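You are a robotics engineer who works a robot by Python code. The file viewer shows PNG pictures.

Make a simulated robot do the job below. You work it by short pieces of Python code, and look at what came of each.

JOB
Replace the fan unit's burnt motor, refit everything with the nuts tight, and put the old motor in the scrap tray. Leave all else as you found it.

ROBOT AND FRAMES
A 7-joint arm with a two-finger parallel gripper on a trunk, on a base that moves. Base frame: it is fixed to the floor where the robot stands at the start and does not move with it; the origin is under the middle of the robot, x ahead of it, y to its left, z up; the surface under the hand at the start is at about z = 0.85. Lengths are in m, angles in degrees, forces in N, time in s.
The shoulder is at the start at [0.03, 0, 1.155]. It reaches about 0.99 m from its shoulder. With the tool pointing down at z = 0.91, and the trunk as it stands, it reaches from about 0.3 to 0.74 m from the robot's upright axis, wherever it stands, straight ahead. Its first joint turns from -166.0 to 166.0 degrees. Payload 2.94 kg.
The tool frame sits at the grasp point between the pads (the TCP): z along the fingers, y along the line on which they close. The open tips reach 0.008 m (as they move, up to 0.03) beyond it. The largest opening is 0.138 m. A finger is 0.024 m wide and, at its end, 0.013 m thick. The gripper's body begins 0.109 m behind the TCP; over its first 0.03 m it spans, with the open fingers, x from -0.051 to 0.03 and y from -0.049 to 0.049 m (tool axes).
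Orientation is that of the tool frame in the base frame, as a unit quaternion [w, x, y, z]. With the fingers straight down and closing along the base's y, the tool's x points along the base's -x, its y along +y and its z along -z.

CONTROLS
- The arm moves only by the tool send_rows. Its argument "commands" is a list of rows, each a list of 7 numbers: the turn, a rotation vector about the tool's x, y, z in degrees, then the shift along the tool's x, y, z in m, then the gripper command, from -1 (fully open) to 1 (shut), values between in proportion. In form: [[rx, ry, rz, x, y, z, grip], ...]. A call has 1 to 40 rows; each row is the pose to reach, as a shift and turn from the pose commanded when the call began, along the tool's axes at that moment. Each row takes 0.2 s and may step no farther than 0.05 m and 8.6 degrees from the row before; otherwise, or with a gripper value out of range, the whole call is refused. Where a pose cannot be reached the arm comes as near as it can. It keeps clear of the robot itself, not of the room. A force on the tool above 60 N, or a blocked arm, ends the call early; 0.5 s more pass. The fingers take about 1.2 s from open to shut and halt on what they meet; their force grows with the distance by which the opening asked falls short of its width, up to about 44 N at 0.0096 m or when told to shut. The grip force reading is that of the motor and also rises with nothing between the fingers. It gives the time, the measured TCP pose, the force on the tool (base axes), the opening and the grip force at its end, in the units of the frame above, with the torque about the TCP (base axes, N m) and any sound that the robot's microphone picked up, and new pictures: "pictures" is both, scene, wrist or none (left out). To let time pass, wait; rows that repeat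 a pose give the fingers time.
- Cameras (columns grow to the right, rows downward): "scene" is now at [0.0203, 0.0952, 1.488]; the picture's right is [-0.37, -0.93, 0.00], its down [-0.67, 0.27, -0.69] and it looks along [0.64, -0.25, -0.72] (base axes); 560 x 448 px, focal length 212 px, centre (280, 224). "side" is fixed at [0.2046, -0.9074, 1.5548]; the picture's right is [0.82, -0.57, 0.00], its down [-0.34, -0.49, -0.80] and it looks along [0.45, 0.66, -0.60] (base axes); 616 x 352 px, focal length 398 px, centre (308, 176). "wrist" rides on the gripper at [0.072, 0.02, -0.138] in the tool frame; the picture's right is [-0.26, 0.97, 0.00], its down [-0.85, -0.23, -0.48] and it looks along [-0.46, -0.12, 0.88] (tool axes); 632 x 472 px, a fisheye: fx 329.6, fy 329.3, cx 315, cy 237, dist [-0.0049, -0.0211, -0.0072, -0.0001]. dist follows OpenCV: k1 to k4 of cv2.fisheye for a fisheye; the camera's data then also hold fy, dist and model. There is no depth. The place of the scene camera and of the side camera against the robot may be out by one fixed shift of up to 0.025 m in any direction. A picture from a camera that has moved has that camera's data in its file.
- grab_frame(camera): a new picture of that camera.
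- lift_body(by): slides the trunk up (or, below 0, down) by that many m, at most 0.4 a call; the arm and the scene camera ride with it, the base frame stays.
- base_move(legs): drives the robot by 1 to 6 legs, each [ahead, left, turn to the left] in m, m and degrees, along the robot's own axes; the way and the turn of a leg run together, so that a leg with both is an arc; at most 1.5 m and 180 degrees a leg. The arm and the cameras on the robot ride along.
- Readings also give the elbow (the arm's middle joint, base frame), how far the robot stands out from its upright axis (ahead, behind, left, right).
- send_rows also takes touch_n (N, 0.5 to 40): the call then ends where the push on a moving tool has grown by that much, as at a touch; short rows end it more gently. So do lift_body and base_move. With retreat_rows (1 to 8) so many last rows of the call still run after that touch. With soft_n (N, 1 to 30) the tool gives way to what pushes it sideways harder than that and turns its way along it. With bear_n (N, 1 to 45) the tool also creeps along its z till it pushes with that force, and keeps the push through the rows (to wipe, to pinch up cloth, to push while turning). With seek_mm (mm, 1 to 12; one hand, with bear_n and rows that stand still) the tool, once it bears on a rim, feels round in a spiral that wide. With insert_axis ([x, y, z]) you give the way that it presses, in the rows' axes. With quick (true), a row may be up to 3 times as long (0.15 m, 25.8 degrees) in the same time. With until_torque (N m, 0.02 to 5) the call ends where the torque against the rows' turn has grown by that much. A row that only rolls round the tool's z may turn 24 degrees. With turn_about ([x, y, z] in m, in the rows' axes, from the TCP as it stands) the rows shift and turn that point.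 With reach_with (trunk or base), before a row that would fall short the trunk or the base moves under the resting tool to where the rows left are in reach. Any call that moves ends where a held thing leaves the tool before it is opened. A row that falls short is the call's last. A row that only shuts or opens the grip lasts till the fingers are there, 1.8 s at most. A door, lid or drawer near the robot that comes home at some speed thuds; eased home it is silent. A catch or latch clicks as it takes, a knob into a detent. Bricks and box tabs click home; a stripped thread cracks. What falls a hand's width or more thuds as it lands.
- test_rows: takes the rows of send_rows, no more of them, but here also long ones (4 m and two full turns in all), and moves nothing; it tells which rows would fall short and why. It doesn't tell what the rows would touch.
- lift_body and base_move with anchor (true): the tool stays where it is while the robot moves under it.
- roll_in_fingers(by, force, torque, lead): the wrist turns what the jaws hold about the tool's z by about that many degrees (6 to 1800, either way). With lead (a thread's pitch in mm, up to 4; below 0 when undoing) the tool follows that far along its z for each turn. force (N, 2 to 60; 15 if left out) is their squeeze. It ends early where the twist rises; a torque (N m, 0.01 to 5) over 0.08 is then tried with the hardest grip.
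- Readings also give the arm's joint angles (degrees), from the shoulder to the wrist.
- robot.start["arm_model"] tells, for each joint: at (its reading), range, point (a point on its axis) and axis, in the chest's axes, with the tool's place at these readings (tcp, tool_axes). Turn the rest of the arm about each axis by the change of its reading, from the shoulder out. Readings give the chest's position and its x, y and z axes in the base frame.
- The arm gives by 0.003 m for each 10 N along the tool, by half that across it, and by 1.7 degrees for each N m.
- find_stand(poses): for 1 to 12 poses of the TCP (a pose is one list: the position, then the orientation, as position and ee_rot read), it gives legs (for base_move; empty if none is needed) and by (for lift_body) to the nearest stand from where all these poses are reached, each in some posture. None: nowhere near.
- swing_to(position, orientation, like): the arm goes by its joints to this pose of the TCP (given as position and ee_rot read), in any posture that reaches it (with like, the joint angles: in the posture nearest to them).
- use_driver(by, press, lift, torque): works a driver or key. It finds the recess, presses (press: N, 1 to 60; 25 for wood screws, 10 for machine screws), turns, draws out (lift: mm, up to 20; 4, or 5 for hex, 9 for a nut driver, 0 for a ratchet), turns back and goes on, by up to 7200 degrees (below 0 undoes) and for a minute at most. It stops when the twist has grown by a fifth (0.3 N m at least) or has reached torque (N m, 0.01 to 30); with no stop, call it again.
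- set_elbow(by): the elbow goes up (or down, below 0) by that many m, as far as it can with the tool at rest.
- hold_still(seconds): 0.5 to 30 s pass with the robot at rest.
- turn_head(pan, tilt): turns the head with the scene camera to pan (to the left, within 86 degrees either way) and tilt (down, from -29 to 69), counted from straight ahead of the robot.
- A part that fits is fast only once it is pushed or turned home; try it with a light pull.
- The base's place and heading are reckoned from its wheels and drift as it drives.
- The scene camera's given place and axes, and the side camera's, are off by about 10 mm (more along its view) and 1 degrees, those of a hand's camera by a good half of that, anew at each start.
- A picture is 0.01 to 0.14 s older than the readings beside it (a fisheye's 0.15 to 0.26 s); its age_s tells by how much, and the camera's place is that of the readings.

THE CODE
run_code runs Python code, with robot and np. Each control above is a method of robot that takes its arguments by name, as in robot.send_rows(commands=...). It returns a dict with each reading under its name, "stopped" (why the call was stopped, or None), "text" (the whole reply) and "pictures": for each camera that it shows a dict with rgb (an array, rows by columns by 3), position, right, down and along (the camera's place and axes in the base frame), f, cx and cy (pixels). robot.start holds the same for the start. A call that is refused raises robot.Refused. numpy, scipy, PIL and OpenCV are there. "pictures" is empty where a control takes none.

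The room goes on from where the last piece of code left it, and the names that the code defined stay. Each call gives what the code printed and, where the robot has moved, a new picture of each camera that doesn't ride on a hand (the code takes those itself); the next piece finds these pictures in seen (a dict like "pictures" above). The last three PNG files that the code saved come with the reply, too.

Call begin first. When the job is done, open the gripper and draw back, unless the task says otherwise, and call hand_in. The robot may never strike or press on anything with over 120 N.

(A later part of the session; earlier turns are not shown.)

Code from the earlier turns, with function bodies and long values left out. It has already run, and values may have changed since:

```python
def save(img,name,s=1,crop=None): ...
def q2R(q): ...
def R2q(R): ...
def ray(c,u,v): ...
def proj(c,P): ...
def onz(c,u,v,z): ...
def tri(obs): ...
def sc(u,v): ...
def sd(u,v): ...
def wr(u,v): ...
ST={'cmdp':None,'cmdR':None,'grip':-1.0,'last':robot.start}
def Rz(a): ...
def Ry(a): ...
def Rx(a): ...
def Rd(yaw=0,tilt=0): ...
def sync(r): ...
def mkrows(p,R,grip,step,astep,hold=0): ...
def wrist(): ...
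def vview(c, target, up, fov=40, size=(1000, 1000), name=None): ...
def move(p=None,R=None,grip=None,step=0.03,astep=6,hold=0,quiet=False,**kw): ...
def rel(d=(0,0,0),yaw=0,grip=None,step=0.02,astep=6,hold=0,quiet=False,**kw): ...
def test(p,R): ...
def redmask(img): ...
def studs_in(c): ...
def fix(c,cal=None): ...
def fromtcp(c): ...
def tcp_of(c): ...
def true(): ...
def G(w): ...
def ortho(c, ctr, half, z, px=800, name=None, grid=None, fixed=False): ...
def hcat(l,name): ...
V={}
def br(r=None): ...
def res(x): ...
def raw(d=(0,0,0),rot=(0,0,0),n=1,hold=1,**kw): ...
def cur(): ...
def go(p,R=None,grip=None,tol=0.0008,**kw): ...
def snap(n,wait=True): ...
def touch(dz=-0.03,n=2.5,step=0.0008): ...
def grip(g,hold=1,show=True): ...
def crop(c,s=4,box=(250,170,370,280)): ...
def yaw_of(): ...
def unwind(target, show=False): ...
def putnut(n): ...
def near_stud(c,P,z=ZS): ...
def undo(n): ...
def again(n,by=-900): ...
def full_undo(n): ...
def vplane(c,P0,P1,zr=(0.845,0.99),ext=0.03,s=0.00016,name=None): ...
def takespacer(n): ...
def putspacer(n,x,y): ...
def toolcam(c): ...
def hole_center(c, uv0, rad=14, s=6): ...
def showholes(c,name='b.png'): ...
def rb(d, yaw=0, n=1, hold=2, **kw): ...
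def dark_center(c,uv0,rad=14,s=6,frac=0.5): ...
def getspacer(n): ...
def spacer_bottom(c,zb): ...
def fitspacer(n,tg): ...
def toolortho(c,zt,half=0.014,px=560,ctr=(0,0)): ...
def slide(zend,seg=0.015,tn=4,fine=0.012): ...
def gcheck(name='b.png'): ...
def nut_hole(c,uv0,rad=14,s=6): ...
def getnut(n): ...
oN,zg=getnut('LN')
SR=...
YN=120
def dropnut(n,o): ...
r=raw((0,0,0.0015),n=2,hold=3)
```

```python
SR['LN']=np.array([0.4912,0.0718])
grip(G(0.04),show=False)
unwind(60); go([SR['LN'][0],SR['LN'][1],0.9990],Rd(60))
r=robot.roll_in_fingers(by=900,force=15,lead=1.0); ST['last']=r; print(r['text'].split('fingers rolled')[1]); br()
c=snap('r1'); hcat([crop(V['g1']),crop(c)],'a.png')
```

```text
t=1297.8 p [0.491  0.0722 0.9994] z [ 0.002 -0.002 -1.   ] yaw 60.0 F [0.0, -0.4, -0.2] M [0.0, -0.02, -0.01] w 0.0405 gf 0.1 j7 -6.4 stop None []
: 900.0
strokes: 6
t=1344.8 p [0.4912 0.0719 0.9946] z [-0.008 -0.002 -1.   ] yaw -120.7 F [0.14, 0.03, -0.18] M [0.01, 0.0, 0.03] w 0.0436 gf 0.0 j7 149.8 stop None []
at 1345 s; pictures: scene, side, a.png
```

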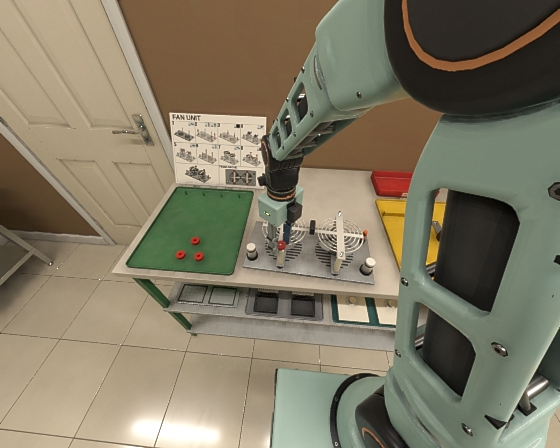

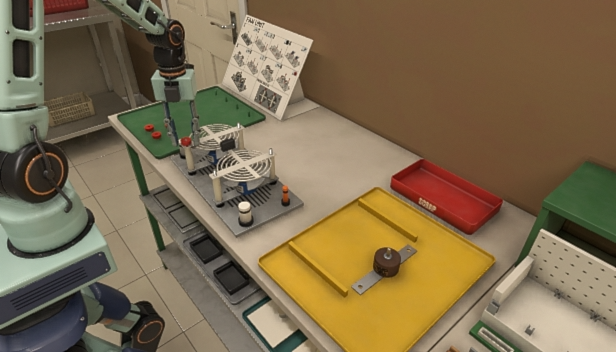

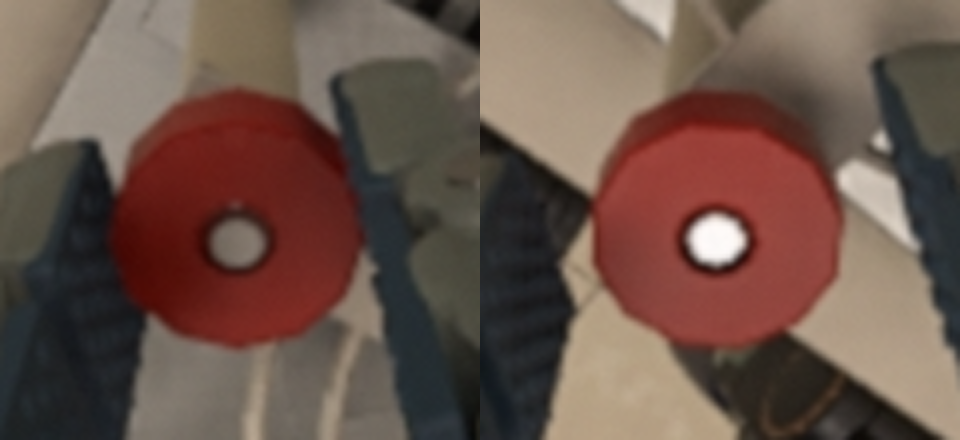

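```python
def stroke(n,limit=0.35,z=0.9958,y0=150,span=250,stepdeg=10):
    if ST['last']['gripper_width']<0.038: grip(G(0.042),show=False)
    ST['grip']=G(0.042)
    # go back anticlockwise to yaw y0
    d=(y0-yaw_of())%360
    if ST['last']['joint angles'][6]-d*0.95<-168: d-=360
    if abs(d)>1: raw(rot=(0,0,-d),n=int(np.ceil(abs(d)/18)))
    go([SR[n][0],SR[n][1],z],Rd(y0))
    grip(G(0.032),show=False); grip(1,show=False)
    a=0; log=[]; hit=False
    while a<span:
        m=log[-1][1] if log else 0
        da=stepdeg if m<0.07 else (5 if m<0.15 else 2.5)
        r=raw((0,0,da/360*0.001),rot=(0,0,da),n=max(1,int(da/5)),hold=2,until_torque=limit); a+=da
        m=r['moment'][2]; log.append((a,m,round(r.get('mean force',r['ft_force'])[2],1)))
        if r['stopped'] or m>limit: hit=True; break
        if r['joint angles'][6]>165: break
    print([(x[0],x[1],x[2]) for x in log]); br(); 
    if 'sound' in r['text'] or 'crack' in r['text']: print(r['text'])
    return hit,log
hit,log=stroke('LN')
```

```text
t=1349.5 p [0.4913 0.0715 0.9965] z [-0.005 -0.001 -1.   ] yaw 150.0 F [0.5, 0.1, 0.5] M [0.0, 0.01, -0.03] w 0.0421 gf 0.1 j7 -101.4 stop None []
[(10, -0.02, 0.3), (20, 0.03, -0.0), (30, 0.07, 0.0), (35, 0.04, 0.3), (45, -0.02, 0.3), (55, 0.01, 0.2), (65, 0.02, 0.1), (75, 0.03, 0.4), (85, 0.06, 2.8), (95, 0.0, -0.1), (105, 0.03, -0.1), (115, 0.04, 0.1), (125, 0.07, 0.2), (130, 0.01, -0.3), (140, 0.01, -0.1), (150, 0.03, 0.6), (160, -0.02, -0.1), (170, -0.01, 0.5), (180, -0.02, 0.1), (190, 0.0, -0.4), (200, -0.02, -2.9), (210, 0.0, -0.4), (220, 0.02, -3.0), (230, 0.05, -3.0), (240, 0.07, -0.6), (245, 0.03, -0.7), (255, 0.04, -2.1)]
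t=1376.6 p [0.4915 0.0718 0.9953] z [-0.005  0.003 -1.   ] yaw -105.0 F [-0.65, 0.19, -2.11] M [0.02, 0.26, 0.04] w 0.0277 gf 43.8 j7 134.3 stop None []
at 1377 s; pictures: scene, side
```

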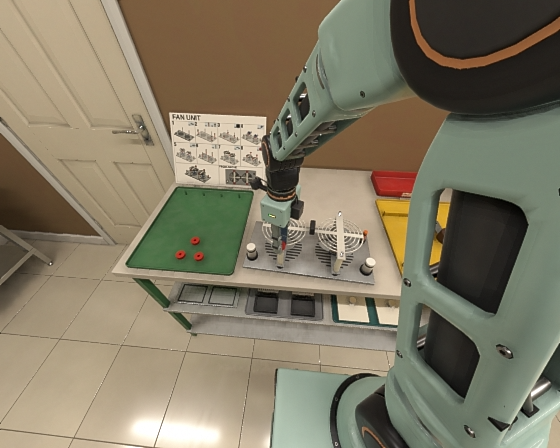

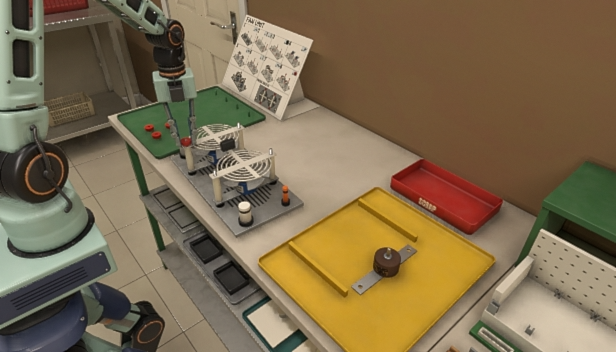

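```python
hit,log=stroke('LN',z=0.9953)
c=snap('r2'); hcat([crop(V['g1']),crop(c)],'a.png')
```

```text
t=1383.8 p [0.4921 0.0708 0.9957] z [-0.002 -0.001 -1.   ] yaw 150.1 F [0.4, 1.1, -0.5] M [0.0, -0.02, 0.01] w 0.0416 gf 0.0 j7 -102.0 stop None []
[(10, 0.01, 2.6), (20, 0.07, 3.5), (25, 0.05, 0.4), (35, 0.05, 0.2), (45, 0.06, 0.1), (55, 0.08, 0.3), (60, 0.04, 2.8), (70, 0.09, 2.7), (75, 0.12, 3.1), (80, 0.06, 0.4), (90, 0.12, 0.1), (95, 0.09, 0.2), (100, 0.12, 0.1), (105, 0.1, 0.1), (110, 0.08, 0.2), (115, 0.17, 0.0), (117.5, 0.13, 0.0), (122.5, 0.16, -0.2), (125.0, 0.11, -0.2), (130.0, 0.11, 0.3), (135.0, 0.18, 0.3), (137.5, 0.08, -0.1), (142.5, 0.17, -0.1), (145.0, 0.11, 0.4), (150.0, 0.16, 0.0), (152.5, 0.18, 0.0), (155.0, 0.1, -0.1), (160.0, 0.2, -0.1), (162.5, 0.16, 0.2), (165.0, 0.18, 0.0), (167.5, 0.15, 0.1), (170.0, 0.17, -0.1), (172.5, 0.14, 0.2), (177.5, 0.22, -0.2), (180.0, 0.27, 0.3), (182.5, 0.18, 0.4), (185.0, 0.21, 0.1), (187.5, 0.2, -0.1), (190.0, 0.26, -0.1), (192.5, 0.2, 0.2), (195.0, 0.23, 0.7), (197.5, 0.23, -0.4), (200.0, 0.49, -0.1)]
t=1418.3 p [0.4908 0.0723 0.9952] z [-0.009  0.004 -1.   ] yaw -49.2 F [1.17, 2.46, -0.05] M [0.0, 0.05, 0.49] w 0.0296 gf 44.1 j7 81.6 stop None []
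at 1419 s; pictures: scene, side, a.png
```

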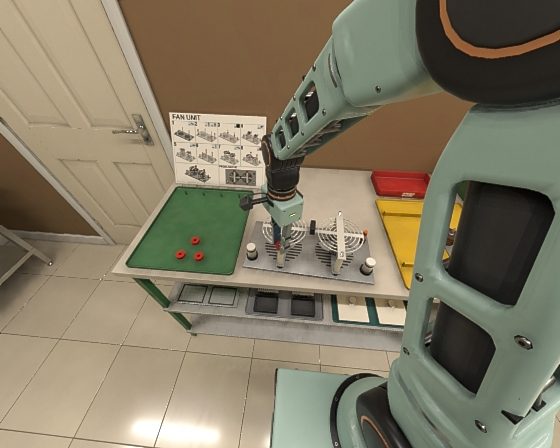

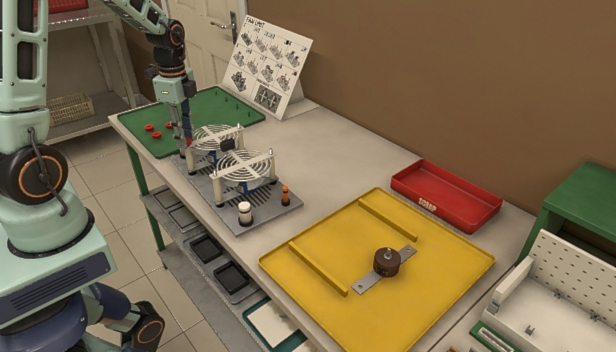

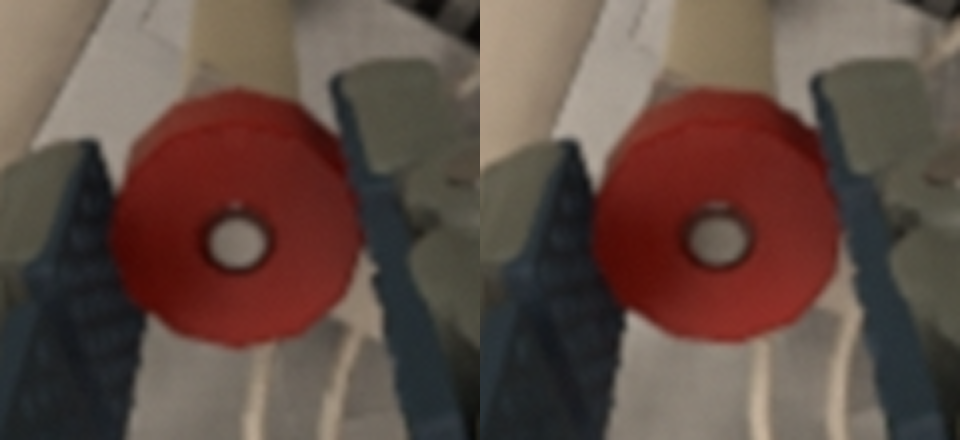

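```python
def release_nut():
    raw(rot=(0,0,-0.7),hold=1)
    grip(G(0.044),show=False); raw((0,0,-0.06),n=6); unwind(30)
release_nut()
def dropnut(n,o):
    tg=SR[n]
    p,R=cur()
    move([tg[0],tg[1],1.06],Rd(60),quiet=True,step=0.02)
    go([tg[0],tg[1],1.03],Rd(YN),step=0.008)
    rb((0,0,-0.012),n=6)
    for i in range(2):
        p,R=cur(); b=p+R@np.array([o[0],o[1],0.032])
        rb((0.7*(tg[0]-b[0]),0.7*(tg[1]-b[1]),-0.0015),n=2)
    p=cur()[0]
    r=rb((0,0,0.993-p[2]),n=32,hold=3,touch_n=3); br(r); p=cur()[0]
    if p[2]>1.006:
        r=raw(hold=3,bear_n=4,seek_mm=2); print(r['text'][-400:]); br(r); p=cur()[0]
    c=snap('dn'+n); save(crop(c),'a.png')
    return p
oN,zg=getnut('RF'); p=dropnut('RF',oN)
```

```text
t=1430.1 p [0.533  0.3875 0.8999] z [-0.005  0.008 -1.   ] yaw 30.0 F [0.6, 0.6, 0.1] M [0.0, 0.01, 0.01] w 0.0447 gf 0.0 j7 29.0 stop None []
nut at [0.5349 0.3888 0.866 ] [309.4  217.49   8.05]
t=1432.7 p [0.5349 0.39   0.8861] z [ 0.002 -0.002 -1.   ] yaw 29.9 F [0.6, 0.8, -0.1] M [0.01, 0.0, 0.01] w 0.0447 gf 0.0 j7 29.3 stop None []
off [ 0.0002 -0.0011  0.0202]
off [0.001  0.0003 0.0197]
off [-0.0002 -0.0001  0.0201]
t=1438.1 p [0.535 0.389 0.886] z [ 0.003 -0.001 -1.   ] yaw 29.9 F [0.05, -0.35, -0.01] M [0.0, 0.0, 0.04] w 0.0302 gf 43.8 j7 29.3 stop None []
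in hand [-0.0004 -0.0003  0.02  ]
t=1450.8 p [ 0.6623 -0.0989  1.0302] z [-0.002  0.001 -1.   ] yaw 119.9 F [0.5, -0.4, -0.4] M [0.0, -0.01, 0.01] w 0.0302 gf 44.2 j7 -103.0 stop None []
t=1456.2 p [ 0.6633 -0.0987  1.0117] z [-0.002 -0.    -1.   ] yaw 119.8 F [0.7, -0.3, 0.4] M [-0.01, -0.02, 0.01] w 0.0302 gf 43.8 j7 -102.5 stop stopped in row 7: the force on the tool changed by as much as was asked; the commanded pose now lies on the row's line, as far along as the tool got []
16, -0.0119]
trunk travel left (down, up): [-0.369, 0.085]
robot x, y, heading: [0.1123, -0.148, 5.5]
stands out: [0.608, 0.283, 0.283, 0.283]
chest position: [0.1132, -0.1506, 1.1488]
chest axes: [[0.9956, 0.094, 0.0], [-0.094, 0.9956, 0.0], [0.0, 0.0, 1.0]]
head pan, tilt: [4.9, 48.0]
stopped in row 4: it sank and bears again, or is held from two sides; the commanded pose is now the measured one
t=1461.3 p [ 0.6612 -0.0979  0.9993] z [-0.008  0.008 -1.   ] yaw 119.8 F [-0.83, 0.13, 2.57] M [0.03, 0.0, 0.0] w 0.0302 gf 43.8 j7 -102.4 stop stopped in row 4: it sank and bears again, or is held from two sides; the commanded pose is now the measured one []
at 1462 s; pictures: scene, side, a.png
```

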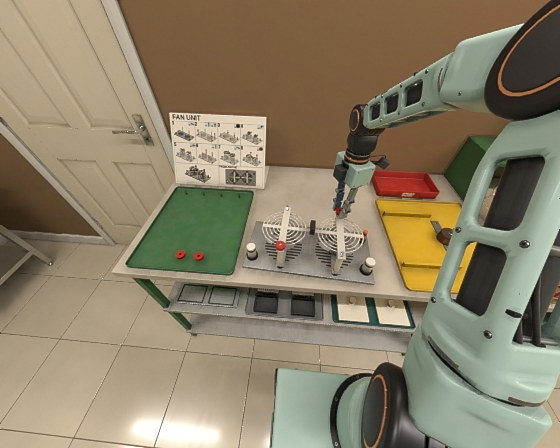

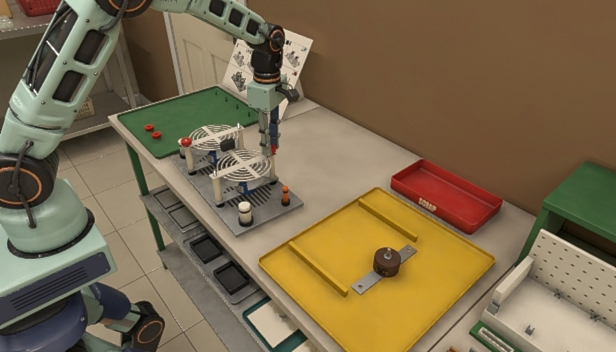

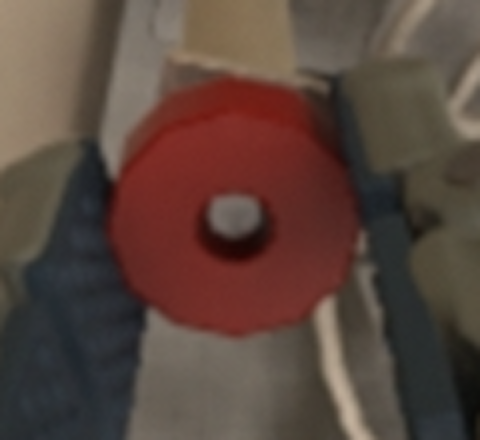

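```python
def screw(n):
    L=[]
    raw((0,0,0.0003),hold=1)
    for i in range(7):
        r=raw((0,0,0.0001),rot=(0,0,30),n=3,hold=3); L.append(list(cur()[0])+list(r['mean force'])+[r['moment'][2]])
        if abs(r['moment'][2])>0.2: print('stiff start',L[-1]); return False
    print(np.array(L).round(4))
    z0=cur()[0][2]
    r=raw((0,0,-0.002),n=2,hold=3); br(r); F=r['mean force'][2]; z1=cur()[0][2]
    r=raw((0,0,0.002),n=2,hold=2)
    if F>-1.3: print('not engaged?'); return False
    SR[n]=0.5*SR[n]+0.5*np.array(L)[:,:2].mean(0)
    grip(G(0.041),show=False)
    unwind(60); go([SR[n][0],SR[n][1],0.9995],Rd(60))
    r=robot.roll_in_fingers(by=1060,force=15,lead=1.0); ST['last']=r; print(r['text'].split('fingers rolled')[1]); br()
    for i in range(3):
        hit,log=stroke(n,z=0.9957)
        if hit: break
    c=snap('tight'+n); hcat([crop(V['g1']),crop(c)],'a.png')
    return hit
ok=screw('RF'); print(ok)
```

```text
[[ 0.6618 -0.0971  0.9995  0.39   -0.63    2.2    -0.02  ]
 [ 0.6624 -0.0975  0.9995  1.13   -0.69    0.24    0.01  ]
 [ 0.6621 -0.0983  0.9996  3.1    -1.88    0.29    0.05  ]
 [ 0.6621 -0.0983  0.998   2.69   -1.7     0.13    0.02  ]
 [ 0.6618 -0.0996  0.9986  2.05   -1.88   -0.54    0.02  ]
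 [ 0.6614 -0.0996  0.9986  0.35   -4.13   -2.49    0.05  ]
 [ 0.6612 -0.0992  0.999   0.42   -5.66    0.18    0.03  ]]
t=1472.5 p [ 0.6613 -0.0992  0.999 ] z [-0.003  0.004 -1.   ] yaw -90.1 F [1.02, -4.01, -3.85] M [-0.1, -0.22, 0.03] w 0.0302 gf 43.6 j7 85.5 stop None []
t=1479.3 p [ 0.6624 -0.0981  1.    ] z [-0.004 -0.002 -1.   ] yaw 60.2 F [0.1, 0.4, -0.3] M [0.03, 0.05, -0.01] w 0.0406 gf 0.3 j7 -48.8 stop None []
: 1060.0
strokes: 7
t=1536.5 p [ 0.6614 -0.0984  0.9947] z [ 0.     0.001 -1.   ] yaw -100.3 F [-0.08, -0.05, 0.11] M [-0.01, 0.0, 0.01] w 0.0436 gf 0.0 j7 93.2 stop None []
t=1541.5 p [ 0.6623 -0.0977  0.9956] z [ 0.002 -0.001 -1.   ] yaw 150.3 F [0.2, 0.3, 0.0] M [0.03, -0.01, 0.0] w 0.0425 gf 0.3 j7 -130.0 stop None []
[(10, 0.04, 0.5), (20, 0.04, 0.2), (30, 0.07, 0.2), (35, 0.07, 2.2), (40, 0.08, 2.2), (45, 0.08, 2.5), (50, 0.04, 2.9), (60, 0.08, 3.0), (65, 0.11, 2.4), (70, 0.11, 0.1), (75, 0.14, 0.1), (80, 0.08, 0.3), (85, 0.08, 0.3), (90, -0.03, 2.5), (100, 0.12, 2.0), (105, 0.12, 2.2), (110, 0.08, 2.6), (115, 0.12, 3.0), (120, 0.17, 2.6), (122.5, 0.14, 2.2), (127.5, 0.13, 2.9), (132.5, 0.2, 2.7), (135.0, 0.18, 2.5), (137.5, 0.08, 0.4), (142.5, 0.13, 0.8), (147.5, 0.14, 0.6), (152.5, 0.15, -0.0), (155.0, 0.12, 2.0), (160.0, 0.18, 2.2), (162.5, 0.12, 0.7), (167.5, 0.12, 0.6), (172.5, 0.15, 0.0), (175.0, 0.21, 0.3), (177.5, 0.13, 0.3), (182.5, 0.14, 0.2), (187.5, 0.17, 0.4), (190.0, 0.15, 0.2), (192.5, 0.11, -0.1), (197.5, 0.15, 0.3), (200.0, 0.29, 0.1), (202.5, 0.31, 0.2), (205.0, 0.29, 0.0), (207.5, 0.23, 0.4), (210.0, 0.18, 0.2), (212.5, 0.13, 0.2), (217.5, -0.1, 0.1), (227.5, -0.1, -1.2)]
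t=1579.6 p [ 0.6612 -0.0992  0.9938] z [-0.002 -0.004 -1.   ] yaw -74.4 F [-1.0, 0.3, -1.2] M [-0.04, -0.02, -0.1] w 0.0282 gf 43.8 j7 70.7 stop stopped in row 3: the torque grew by the amount asked; the commanded pose is now the measured one []
True
at 1580 s; pictures: scene, side, a.png
```

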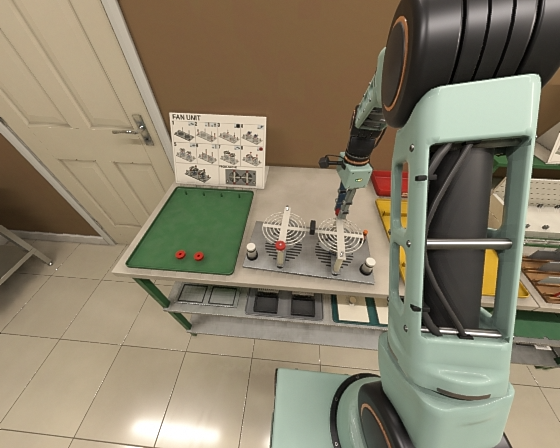

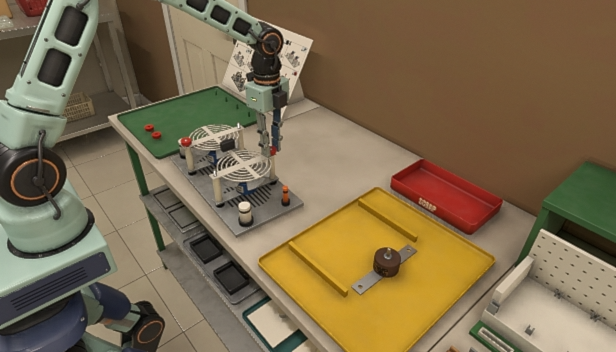

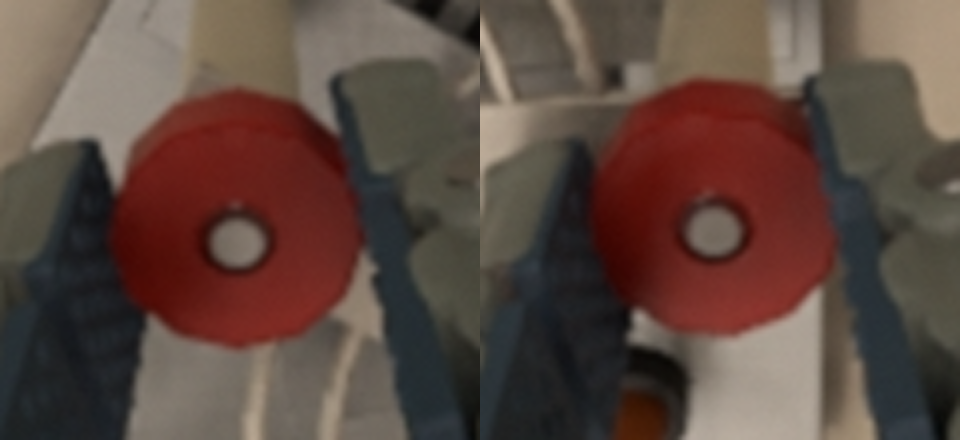

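```python
print(ST['last']['text'])
def seat_test(n,limit=0.42,maxdeg=20,regrip=True):
    if regrip:
        y=yaw_of(); grip(G(0.04),show=False); go([SR[n][0],SR[n][1],0.9955],Rd(y)); grip(G(0.032),show=False); grip(1)
    c0=snap('st0'); log=[]; a=0
    while a<maxdeg:
        r=raw(rot=(0,0,1.2),hold=2); a+=1.2; log.append((round(a,1),r['moment'][2],r['gripper_width']))
        if r['moment'][2]>limit: break
    print(log); c1=snap('st1'); br(); hcat([crop(c0),crop(c1)],'a.png')
    return log
log=seat_test('RF')
```

```text
time_s: 1580.2
position: [0.6614, -0.0997, 0.994]
ee_rot: [0.001, 0.604, 0.797, -0.002]
ft_force: [-2.5, -0.4, -0.2]
mean force: [-0.69, 0.04, 0.4]
moment: [0.01, -0.04, -0.02]
gripper_width: 0.0282
gripper_force: 44.2
joint angles: [-14.0, 32.4, -19.1, 93.7, 12.0, 56.0, 70.5]
elbow: [0.3538, -0.0844, 1.4327]
trunk travel left (down, up): [-0.369, 0.085]
robot x, y, heading: [0.1123, -0.148, 5.5]
stands out: [0.604, 0.283, 0.283, 0.283]
chest position: [0.1121, -0.15, 1.1486]
chest axes: [[0.9956, 0.094, 0.0], [-0.094, 0.9956, 0.0], [0.0, 0.0, 1.0]]
head pan, tilt: [4.9, 48.0]
t=1583.7 p [ 0.662  -0.0989  0.9949] z [ 0.005  0.002 -1.   ] yaw -74.3 F [-0.4, -0.2, 0.5] M [0.03, 0.01, 0.0] w 0.04 gf 0.2 j7 70.4 stop None []
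t=1586.1 p [ 0.6612 -0.0995  0.9959] z [ 0.003  0.001 -1.   ] yaw -74.2 F [-1.24, -0.93, -0.12] M [-0.03, 0.05, 0.08] w 0.0279 gf 43.1 j7 70.3 stop None []
[(1.2, 0.2, 0.0279), (2.4, 0.68, 0.0279)]
t=1588.5 p [ 0.6616 -0.0997  0.9963] z [-0.    -0.003 -1.   ] yaw -75.5 F [-2.42, -2.49, 0.24] M [-0.05, 0.09, 0.55] w 0.0279 gf 44.1 j7 71.7 stop None []
at 1589 s; pictures: scene, side, a.png
```

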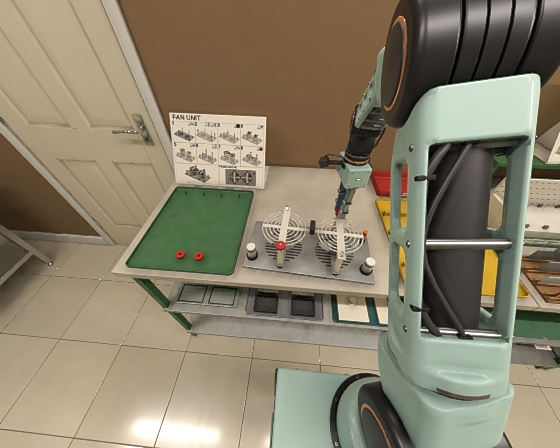

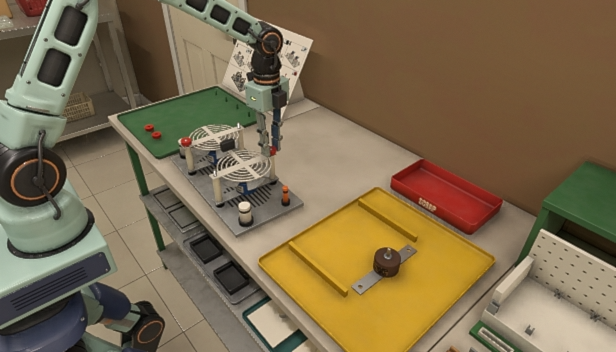

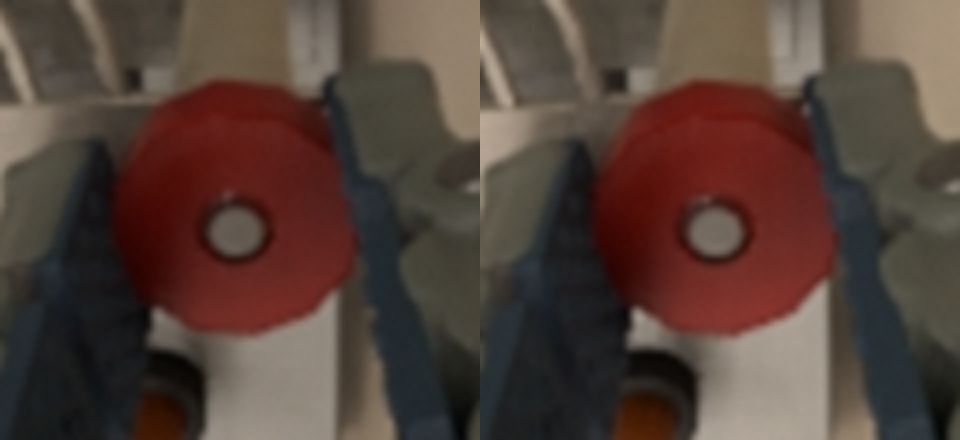

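```python
raw(rot=(0,0,-0.8),hold=1)
release_nut()
oN,zg=getnut('LF'); p=dropnut('LF',oN)
```

```text
t=1601.8 p [0.4747 0.3464 0.9013] z [-0.008  0.004 -1.   ] yaw 30.1 F [-0.5, 0.3, -0.4] M [0.03, 0.06, -0.01] w 0.0447 gf 0.1 j7 30.7 stop None []
nut at [0.4749 0.3464 0.866 ] [309.38 217.18   8.07]
t=1604.5 p [0.4757 0.3445 0.8859] z [-0.001  0.004 -1.   ] yaw 30.2 F [-0.7, -0.3, -0.3] M [-0.04, 0.01, 0.01] w 0.0445 gf 0.2 j7 30.8 stop None []
off [-0.0014  0.0021  0.02  ]
off [ 0.0001 -0.0007  0.022 ]
off [0.0003 0.0005 0.0211]
t=1610.6 p [0.4761 0.3463 0.8871] z [-0.001  0.004 -1.   ] yaw 30.2 F [0.42, 0.18, 0.31] M [-0.02, 0.02, -0.01] w 0.0296 gf 43.6 j7 30.9 stop None []
in hand [ 0.     -0.0002  0.0211]
t=1621.8 p [0.6546 0.0766 1.0293] z [-0.    -0.004 -1.   ] yaw 120.0 F [-0.1, 0.4, 0.3] M [0.02, 0.02, -0.02] w 0.0296 gf 44.0 j7 -85.5 stop None []
t=1627.0 p [0.6554 0.0768 1.0132] z [ 0.    -0.004 -1.   ] yaw 120.0 F [0.2, 0.4, 0.0] M [-0.01, 0.0, -0.01] w 0.0296 gf 43.5 j7 -85.1 stop stopped in row 6: the force on the tool changed by as much as was asked; the commanded pose now lies on the row's line, as far along as the tool got []
0014, -0.0118]
trunk travel left (down, up): [-0.369, 0.085]
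robot x, y, heading: [0.1123, -0.148, 5.5]
stands out: [0.616, 0.283, 0.283, 0.283]
chest position: [0.1122, -0.15, 1.1485]
chest axes: [[0.9956, 0.094, 0.0], [-0.094, 0.9956, 0.0], [0.0, 0.0, 1.0]]
head pan, tilt: [4.9, 48.0]
stopped in row 4: it sank and bears again, or is held from two sides; the commanded pose is now the measured one
t=1631.3 p [0.6544 0.0783 1.0009] z [ 0.007 -0.001 -1.   ] yaw 120.0 F [0.2, 0.3, 2.42] M [0.0, -0.02, -0.04] w 0.0293 gf 44.0 j7 -84.5 stop stopped in row 4: it sank and bears again, or is held from two sides; the commanded pose is now the measured one []
at 1632 s; pictures: scene, side, a.png
```

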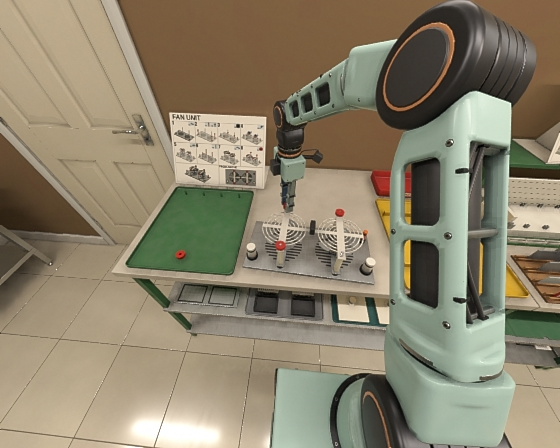

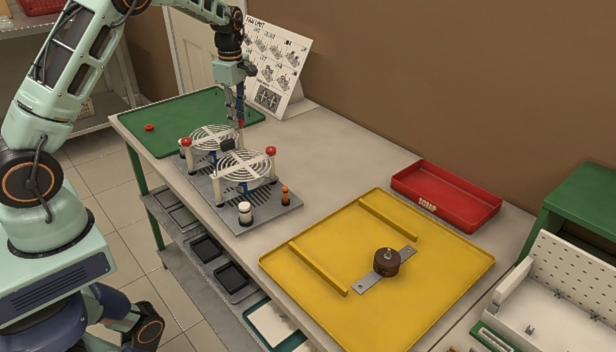

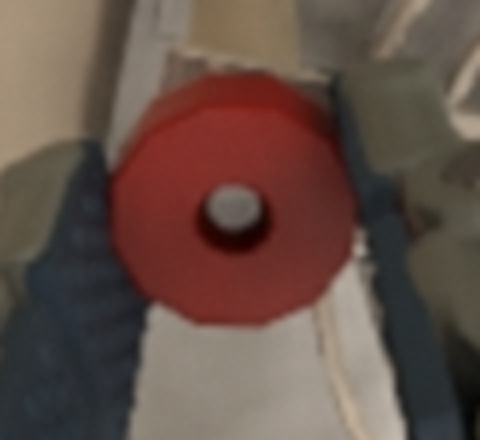

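```python
def stroke(n,limit=0.33,z=0.9958,y0=150,span=250,stepdeg=10):
    if ST['last']['gripper_width']<0.038: grip(G(0.042),show=False)
    ST['grip']=G(0.042)
    d=(y0-yaw_of())%360
    if ST['last']['joint angles'][6]-d*0.95<-168: d-=360
    if abs(d)>1: raw(rot=(0,0,-d),n=int(np.ceil(abs(d)/18)))
    go([SR[n][0],SR[n][1],z],Rd(y0))
    grip(G(0.032),show=False); grip(1,show=False)
    a=0; log=[]; hit=False; w0=ST['last']['gripper_width']
    while a<span:
        m=np.mean([x[1] for x in log[-3:]]) if log else 0
        da=stepdeg if m<0.06 else (5 if m<0.12 else 2)
        r=raw((0,0,da/360*0.001),rot=(0,0,da),n=max(1,int(da/5)),hold=2,until_torque=limit); a+=da
        m=r['moment'][2]; log.append((a,m,r['gripper_width']))
        if 'sound' in r['text'] or 'crack' in r['text']: print(r['text']); hit=True; break
        if r['stopped'] or m>limit or (m>0.22 and abs(r['gripper_width']-w0)>0.0007): hit=True; break
        if r['joint angles'][6]>165: break
    print(log); br()
    return hit,log
ok=screw('LF'); print(ok)
```

```text
[[ 0.6549  0.0799  1.0009  1.02   -0.71    3.91    0.02  ]
 [ 0.6555  0.0786  1.0006  3.28   -1.46    2.4     0.03  ]
 [ 0.6559  0.0778  1.0006  2.17    0.15    2.35    0.03  ]
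 [ 0.6559  0.0773  1.0018  2.9    -2.64    0.53    0.01  ]
 [ 0.6551  0.0774  1.0003  0.54   -3.16    2.28    0.03  ]
 [ 0.6549  0.0773  1.0006 -1.09   -2.68    0.67   -0.02  ]
 [ 0.6542  0.078   1.0002  1.01   -3.54    0.54   -0.04  ]]
t=1642.5 p [0.6542 0.0781 1.0003] z [ 0.005 -0.009 -1.   ] yaw -90.4 F [3.1, -3.44, -3.53] M [-0.11, 0.1, -0.01] w 0.0276 gf 43.4 j7 104.0 stop None []
t=1649.1 p [0.6551 0.0774 0.9993] z [ 0.005  0.008 -1.   ] yaw 60.0 F [0.2, 0.3, 0.3] M [0.03, -0.03, 0.04] w 0.0405 gf 1.1 j7 -31.2 stop None []
: 1060.0
strokes: 7
t=1704.6 p [0.6545 0.0773 0.995 ] z [ 0.022  0.011 -1.   ] yaw -101.0 F [0.05, -0.19, 0.01] M [-0.02, 0.01, -0.02] w 0.044 gf 0.1 j7 113.8 stop None []
t=1709.6 p [0.6564 0.0782 0.9969] z [-0.003 -0.006 -1.   ] yaw 149.9 F [0.2, -0.5, 0.9] M [0.01, 0.03, -0.01] w 0.0424 gf 0.0 j7 -109.6 stop None []
[(10, 0.0, 0.0286), (20, 0.02, 0.0286), (30, 0.07, 0.0286), (40, 0.04, 0.028), (50, -0.02, 0.028), (60, -0.01, 0.028), (70, 0.05, 0.028), (80, 0.02, 0.028), (90, 0.03, 0.028), (100, 0.03, 0.028), (110, 0.05, 0.028), (120, 0.0, 0.028), (130, 0.02, 0.028), (140, -0.02, 0.028), (150, -0.01, 0.028), (160, 0.0, 0.028), (170, 0.02, 0.028), (180, 0.05, 0.028), (190, 0.0, 0.028), (200, 0.1, 0.028), (210, 0.08, 0.028), (215, 0.1, 0.028), (220, 0.08, 0.028), (225, 0.1, 0.028), (230, 0.15, 0.028), (235, 0.2, 0.028), (237, 0.13, 0.028), (239, 0.09, 0.028), (241, 0.13, 0.028), (246, 0.13, 0.028), (251, 0.12, 0.028)]
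t=1738.9 p [0.6556 0.078  0.9958] z [-0.007 -0.005 -1.   ] yaw -100.8 F [-1.05, -0.98, -3.95] M [0.0, 0.19, 0.12] w 0.028 gf 43.4 j7 114.0 stop None []
t=1745.6 p [0.6559 0.0776 0.9956] z [-0.003  0.005 -1.   ] yaw 150.2 F [0.0, -0.5, -0.3] M [-0.04, -0.01, -0.02] w 0.0421 gf 0.0 j7 -110.2 stop None []
[(10, 0.09, 0.0302), (15, 0.06, 0.0302), (20, 0.23, 0.0302), (22, 0.18, 0.0302), (24, 0.19, 0.0302), (26, 0.19, 0.0302), (28, 0.16, 0.0302), (30, 0.17, 0.0302), (32, 0.2, 0.0302), (34, 0.17, 0.0302), (36, 0.21, 0.0302), (38, 0.19, 0.0302), (40, 0.19, 0.0302), (42, 0.13, 0.0302), (44, 0.17, 0.0302), (46, 0.17, 0.0302), (48, 0.11, 0.0302), (50, 0.17, 0.0302), (52, 0.16, 0.0302), (54, 0.15, 0.0302), (56, 0.2, 0.0302), (58, 0.15, 0.0302), (60, 0.1, 0.0302), (62, 0.2, 0.0302), (64, 0.15, 0.0302), (66, 0.14, 0.0302), (68, 0.15, 0.0302), (70, 0.14, 0.0302), (72, 0.06, 0.0302), (77, 0.08, 0.0296), (82, 0.04, 0.0288), (87, 0.04, 0.028), (97, -0.22, 0.0277)]
t=1779.7 p [0.6563 0.0783 0.9955] z [ 0.001  0.004 -1.   ] yaw 58.8 F [-0.6, 1.1, 0.4] M [-0.02, 0.07, -0.22] w 0.0277 gf 43.3 j7 -28.8 stop stopped in row 3: the torque grew by the amount asked; the commanded pose is now the measured one []
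True
at 1780 s; pictures: scene, side, a.png
```

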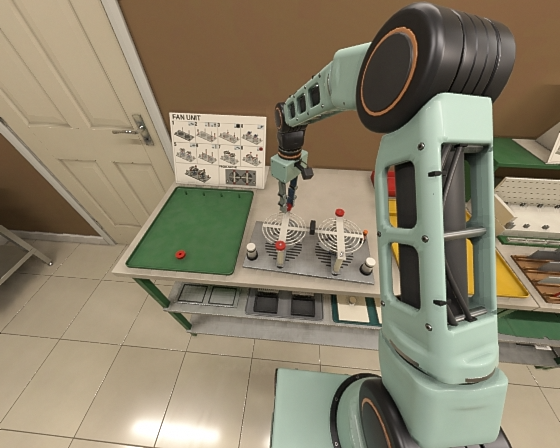

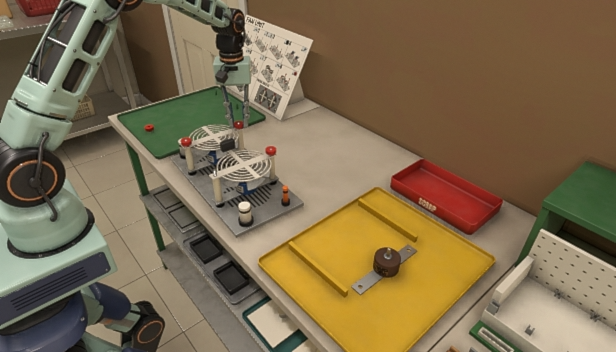

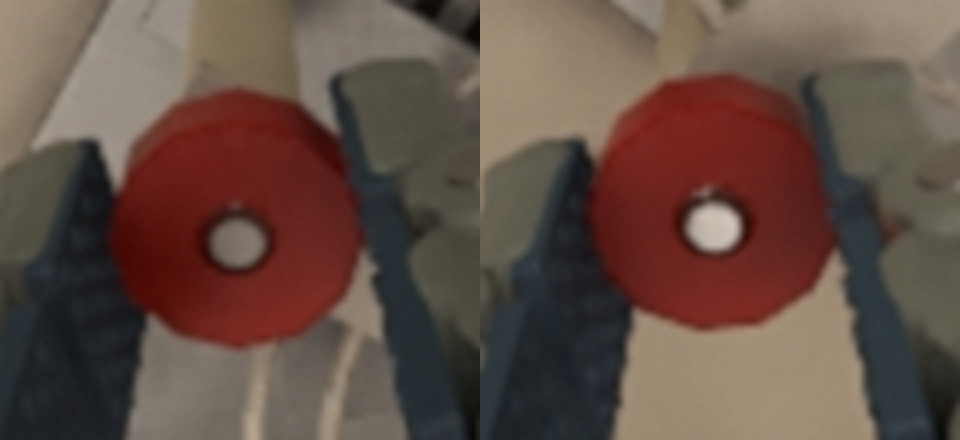

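```python
log=seat_test('LF',limit=0.40,maxdeg=90)
```

```text
t=1784.0 p [0.6549 0.0789 0.9944] z [ 0.003 -0.007 -1.   ] yaw 58.9 F [0.5, 0.5, 0.5] M [0.03, 0.01, -0.02] w 0.0396 gf 0.1 j7 -28.3 stop None []
t=1786.3 p [0.6552 0.0781 0.9946] z [ 0.002 -0.007 -1.   ] yaw 58.9 F [0.77, -0.81, 0.23] M [-0.02, -0.05, 0.01] w 0.0275 gf 44.1 j7 -28.4 stop None []
[(1.2, 0.21, 0.0275), (2.4, 0.26, 0.0275), (3.6, 0.23, 0.0275), (4.8, 0.3, 0.0275), (6.0, 0.42, 0.0275)]
t=1791.3 p [0.6551 0.0778 0.9953] z [-0.001 -0.007 -1.   ] yaw 53.2 F [-0.87, 0.0, -3.67] M [-0.05, 0.03, 0.18] w 0.028 gf 43.6 j7 -23.4 stop None []
at 1791 s; pictures: scene, side, a.png
```

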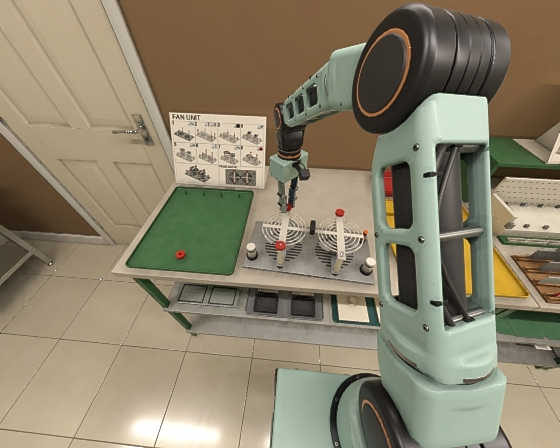

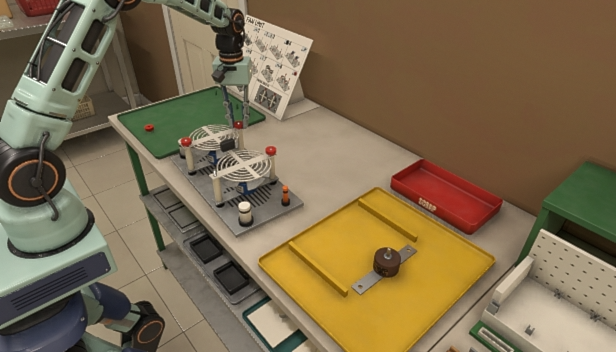

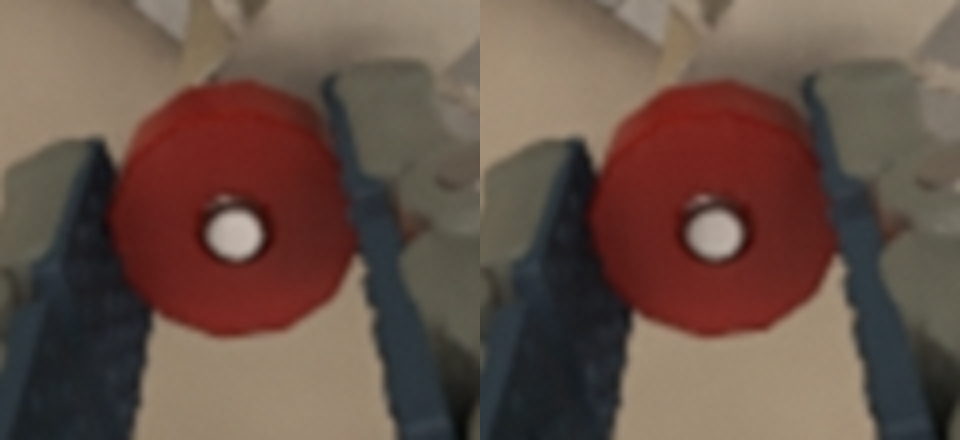

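```python
def seat2(limit=0.42,maxdeg=60):
    log=[]; a=0
    while a<maxdeg:
        r=raw(rot=(0,0,1.0),hold=2); a+=1; m=r['moment'][2]
        if 'sound' in r['text'] or 'crack' in r['text']: print(r['text']); break
        if m>limit-0.08:
            r=robot.hold_still(seconds=0.6); ST['last']=r; log.append((a,m,r['moment'][2],r['gripper_width']))
            if r['moment'][2]>limit: break
        else: log.append((a,m,r['gripper_width']))
    print(log); br()
seat2()
c=snap('st2'); hcat([crop(V['st0']),crop(c)],'a.png')
```

```text
[(1, 0.26, 0.028), (2, 0.25, 0.028), (3, 0.27, 0.028), (4, 0.32, 0.028), (5, 0.27, 0.028), (6, 0.33, 0.028), (7, 0.28, 0.028), (8, 0.26, 0.028), (9, 0.23, 0.028), (10, 0.27, 0.028), (11, 0.29, 0.028), (12, 0.28, 0.028), (13, 0.29, 0.028), (14, 0.36, 0.16, 0.028), (15, 0.25, 0.028), (16, 0.29, 0.028), (17, 0.31, 0.028), (18, 0.32, 0.028), (19, 0.29, 0.028), (20, 0.28, 0.028), (21, 0.35, 0.17, 0.028), (22, 0.34, 0.2, 0.028), (23, 0.31, 0.028), (24, 0.36, 0.15, 0.028), (25, 0.37, 0.19, 0.028), (26, 0.32, 0.028), (27, 0.34, 0.16, 0.028), (28, 0.39, 0.18, 0.028), (29, 0.27, 0.028), (30, 0.29, 0.028), (31, 0.31, 0.028), (32, 0.32, 0.028), (33, 0.42, 0.23, 0.028), (34, 0.33, 0.028), (35, 0.33, 0.028), (36, 0.39, 0.23, 0.028), (37, 0.4, 0.18, 0.028), (38, 0.31, 0.028), (39, 0.59, 0.56, 0.028)]
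t=1825.2 p [0.656  0.0775 0.9947] z [-0.002  0.003 -1.   ] yaw 15.0 F [-0.98, -0.6, -0.13] M [-0.02, -0.05, 0.56] w 0.028 gf 43.6 j7 10.2 stop None []
at 1826 s; pictures: scene, side, a.png
```

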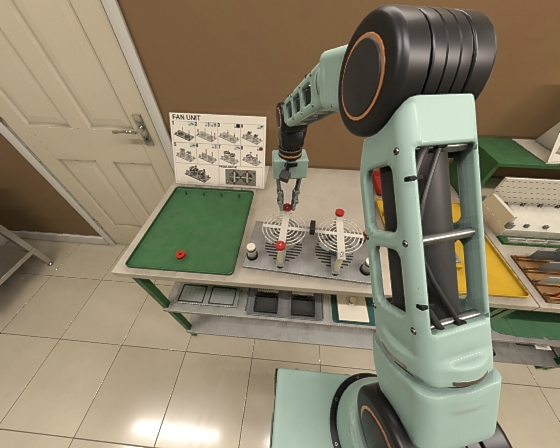

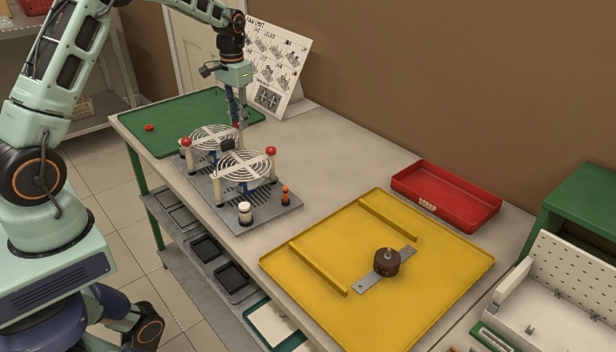

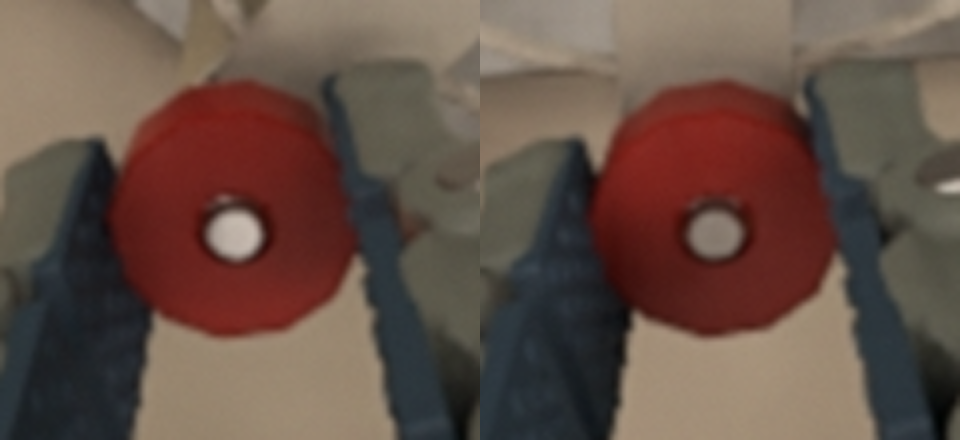

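```python
raw(rot=(0,0,-0.4),hold=1)
release_nut()
oN,zg=getnut('RN'); p=dropnut('RN',oN)
```

```text
t=1837.8 p [0.47   0.4103 0.9012] z [ 0.001  0.002 -1.   ] yaw 29.9 F [0.5, 0.1, -0.2] M [0.02, -0.02, -0.01] w 0.0445 gf 0.0 j7 33.8 stop None []
nut at [0.4703 0.4106 0.866 ] [308.86 213.23   8.09]
t=1840.7 p [0.4712 0.4098 0.8863] z [ 0.001  0.002 -1.   ] yaw 29.9 F [0.5, 0.7, 0.1] M [-0.01, -0.03, -0.01] w 0.0443 gf 0.0 j7 33.9 stop None []
off [-0.0007  0.0005  0.0203]
off [-0.0007  0.0005  0.0203]
off [ 0.0003 -0.0002  0.0209]
t=1846.0 p [0.4708 0.4111 0.8865] z [-0.     0.002 -1.   ] yaw 30.5 F [0.31, -0.27, -0.03] M [0.0, 0.01, -0.03] w 0.0274 gf 43.6 j7 33.4 stop None []
in hand [ 0.0003 -0.0004  0.0205]
t=1859.6 p [ 0.497  -0.1045  1.0301] z [-0.002  0.005 -1.   ] yaw 120.2 F [-0.8, 0.4, -0.4] M [-0.01, 0.02, -0.02] w 0.0274 gf 43.7 j7 -113.4 stop None []
t=1865.4 p [ 0.4966 -0.1048  1.0106] z [-0.002  0.004 -1.   ] yaw 120.1 F [-0.4, 0.0, 0.1] M [0.0, -0.02, 0.0] w 0.0274 gf 43.7 j7 -113.5 stop stopped in row 10: the force on the tool changed by as much as was asked; the commanded pose now lies on the row's line, as far along as the tool got []
0119]
trunk travel left (down, up): [-0.369, 0.085]
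robot x, y, heading: [0.1123, -0.148, 5.5]
stands out: [0.443, 0.283, 0.283, 0.283]
chest position: [0.1131, -0.1498, 1.1488]
chest axes: [[0.9956, 0.094, 0.0001], [-0.094, 0.9956, 0.0], [-0.0001, 0.0, 1.0]]
head pan, tilt: [4.9, 48.0]
stopped in row 4: it sank and bears again, or is held from two sides; the commanded pose is now the measured one
t=1871.5 p [ 0.4967 -0.1021  0.999 ] z [-0.004  0.    -1.   ] yaw 120.0 F [-0.53, -0.11, 2.54] M [0.03, 0.0, -0.03] w 0.0274 gf 43.7 j7 -112.4 stop stopped in row 4: it sank and bears again, or is held from two sides; the commanded pose is now the measured one []
at 1872 s; pictures: scene, side, a.png
```

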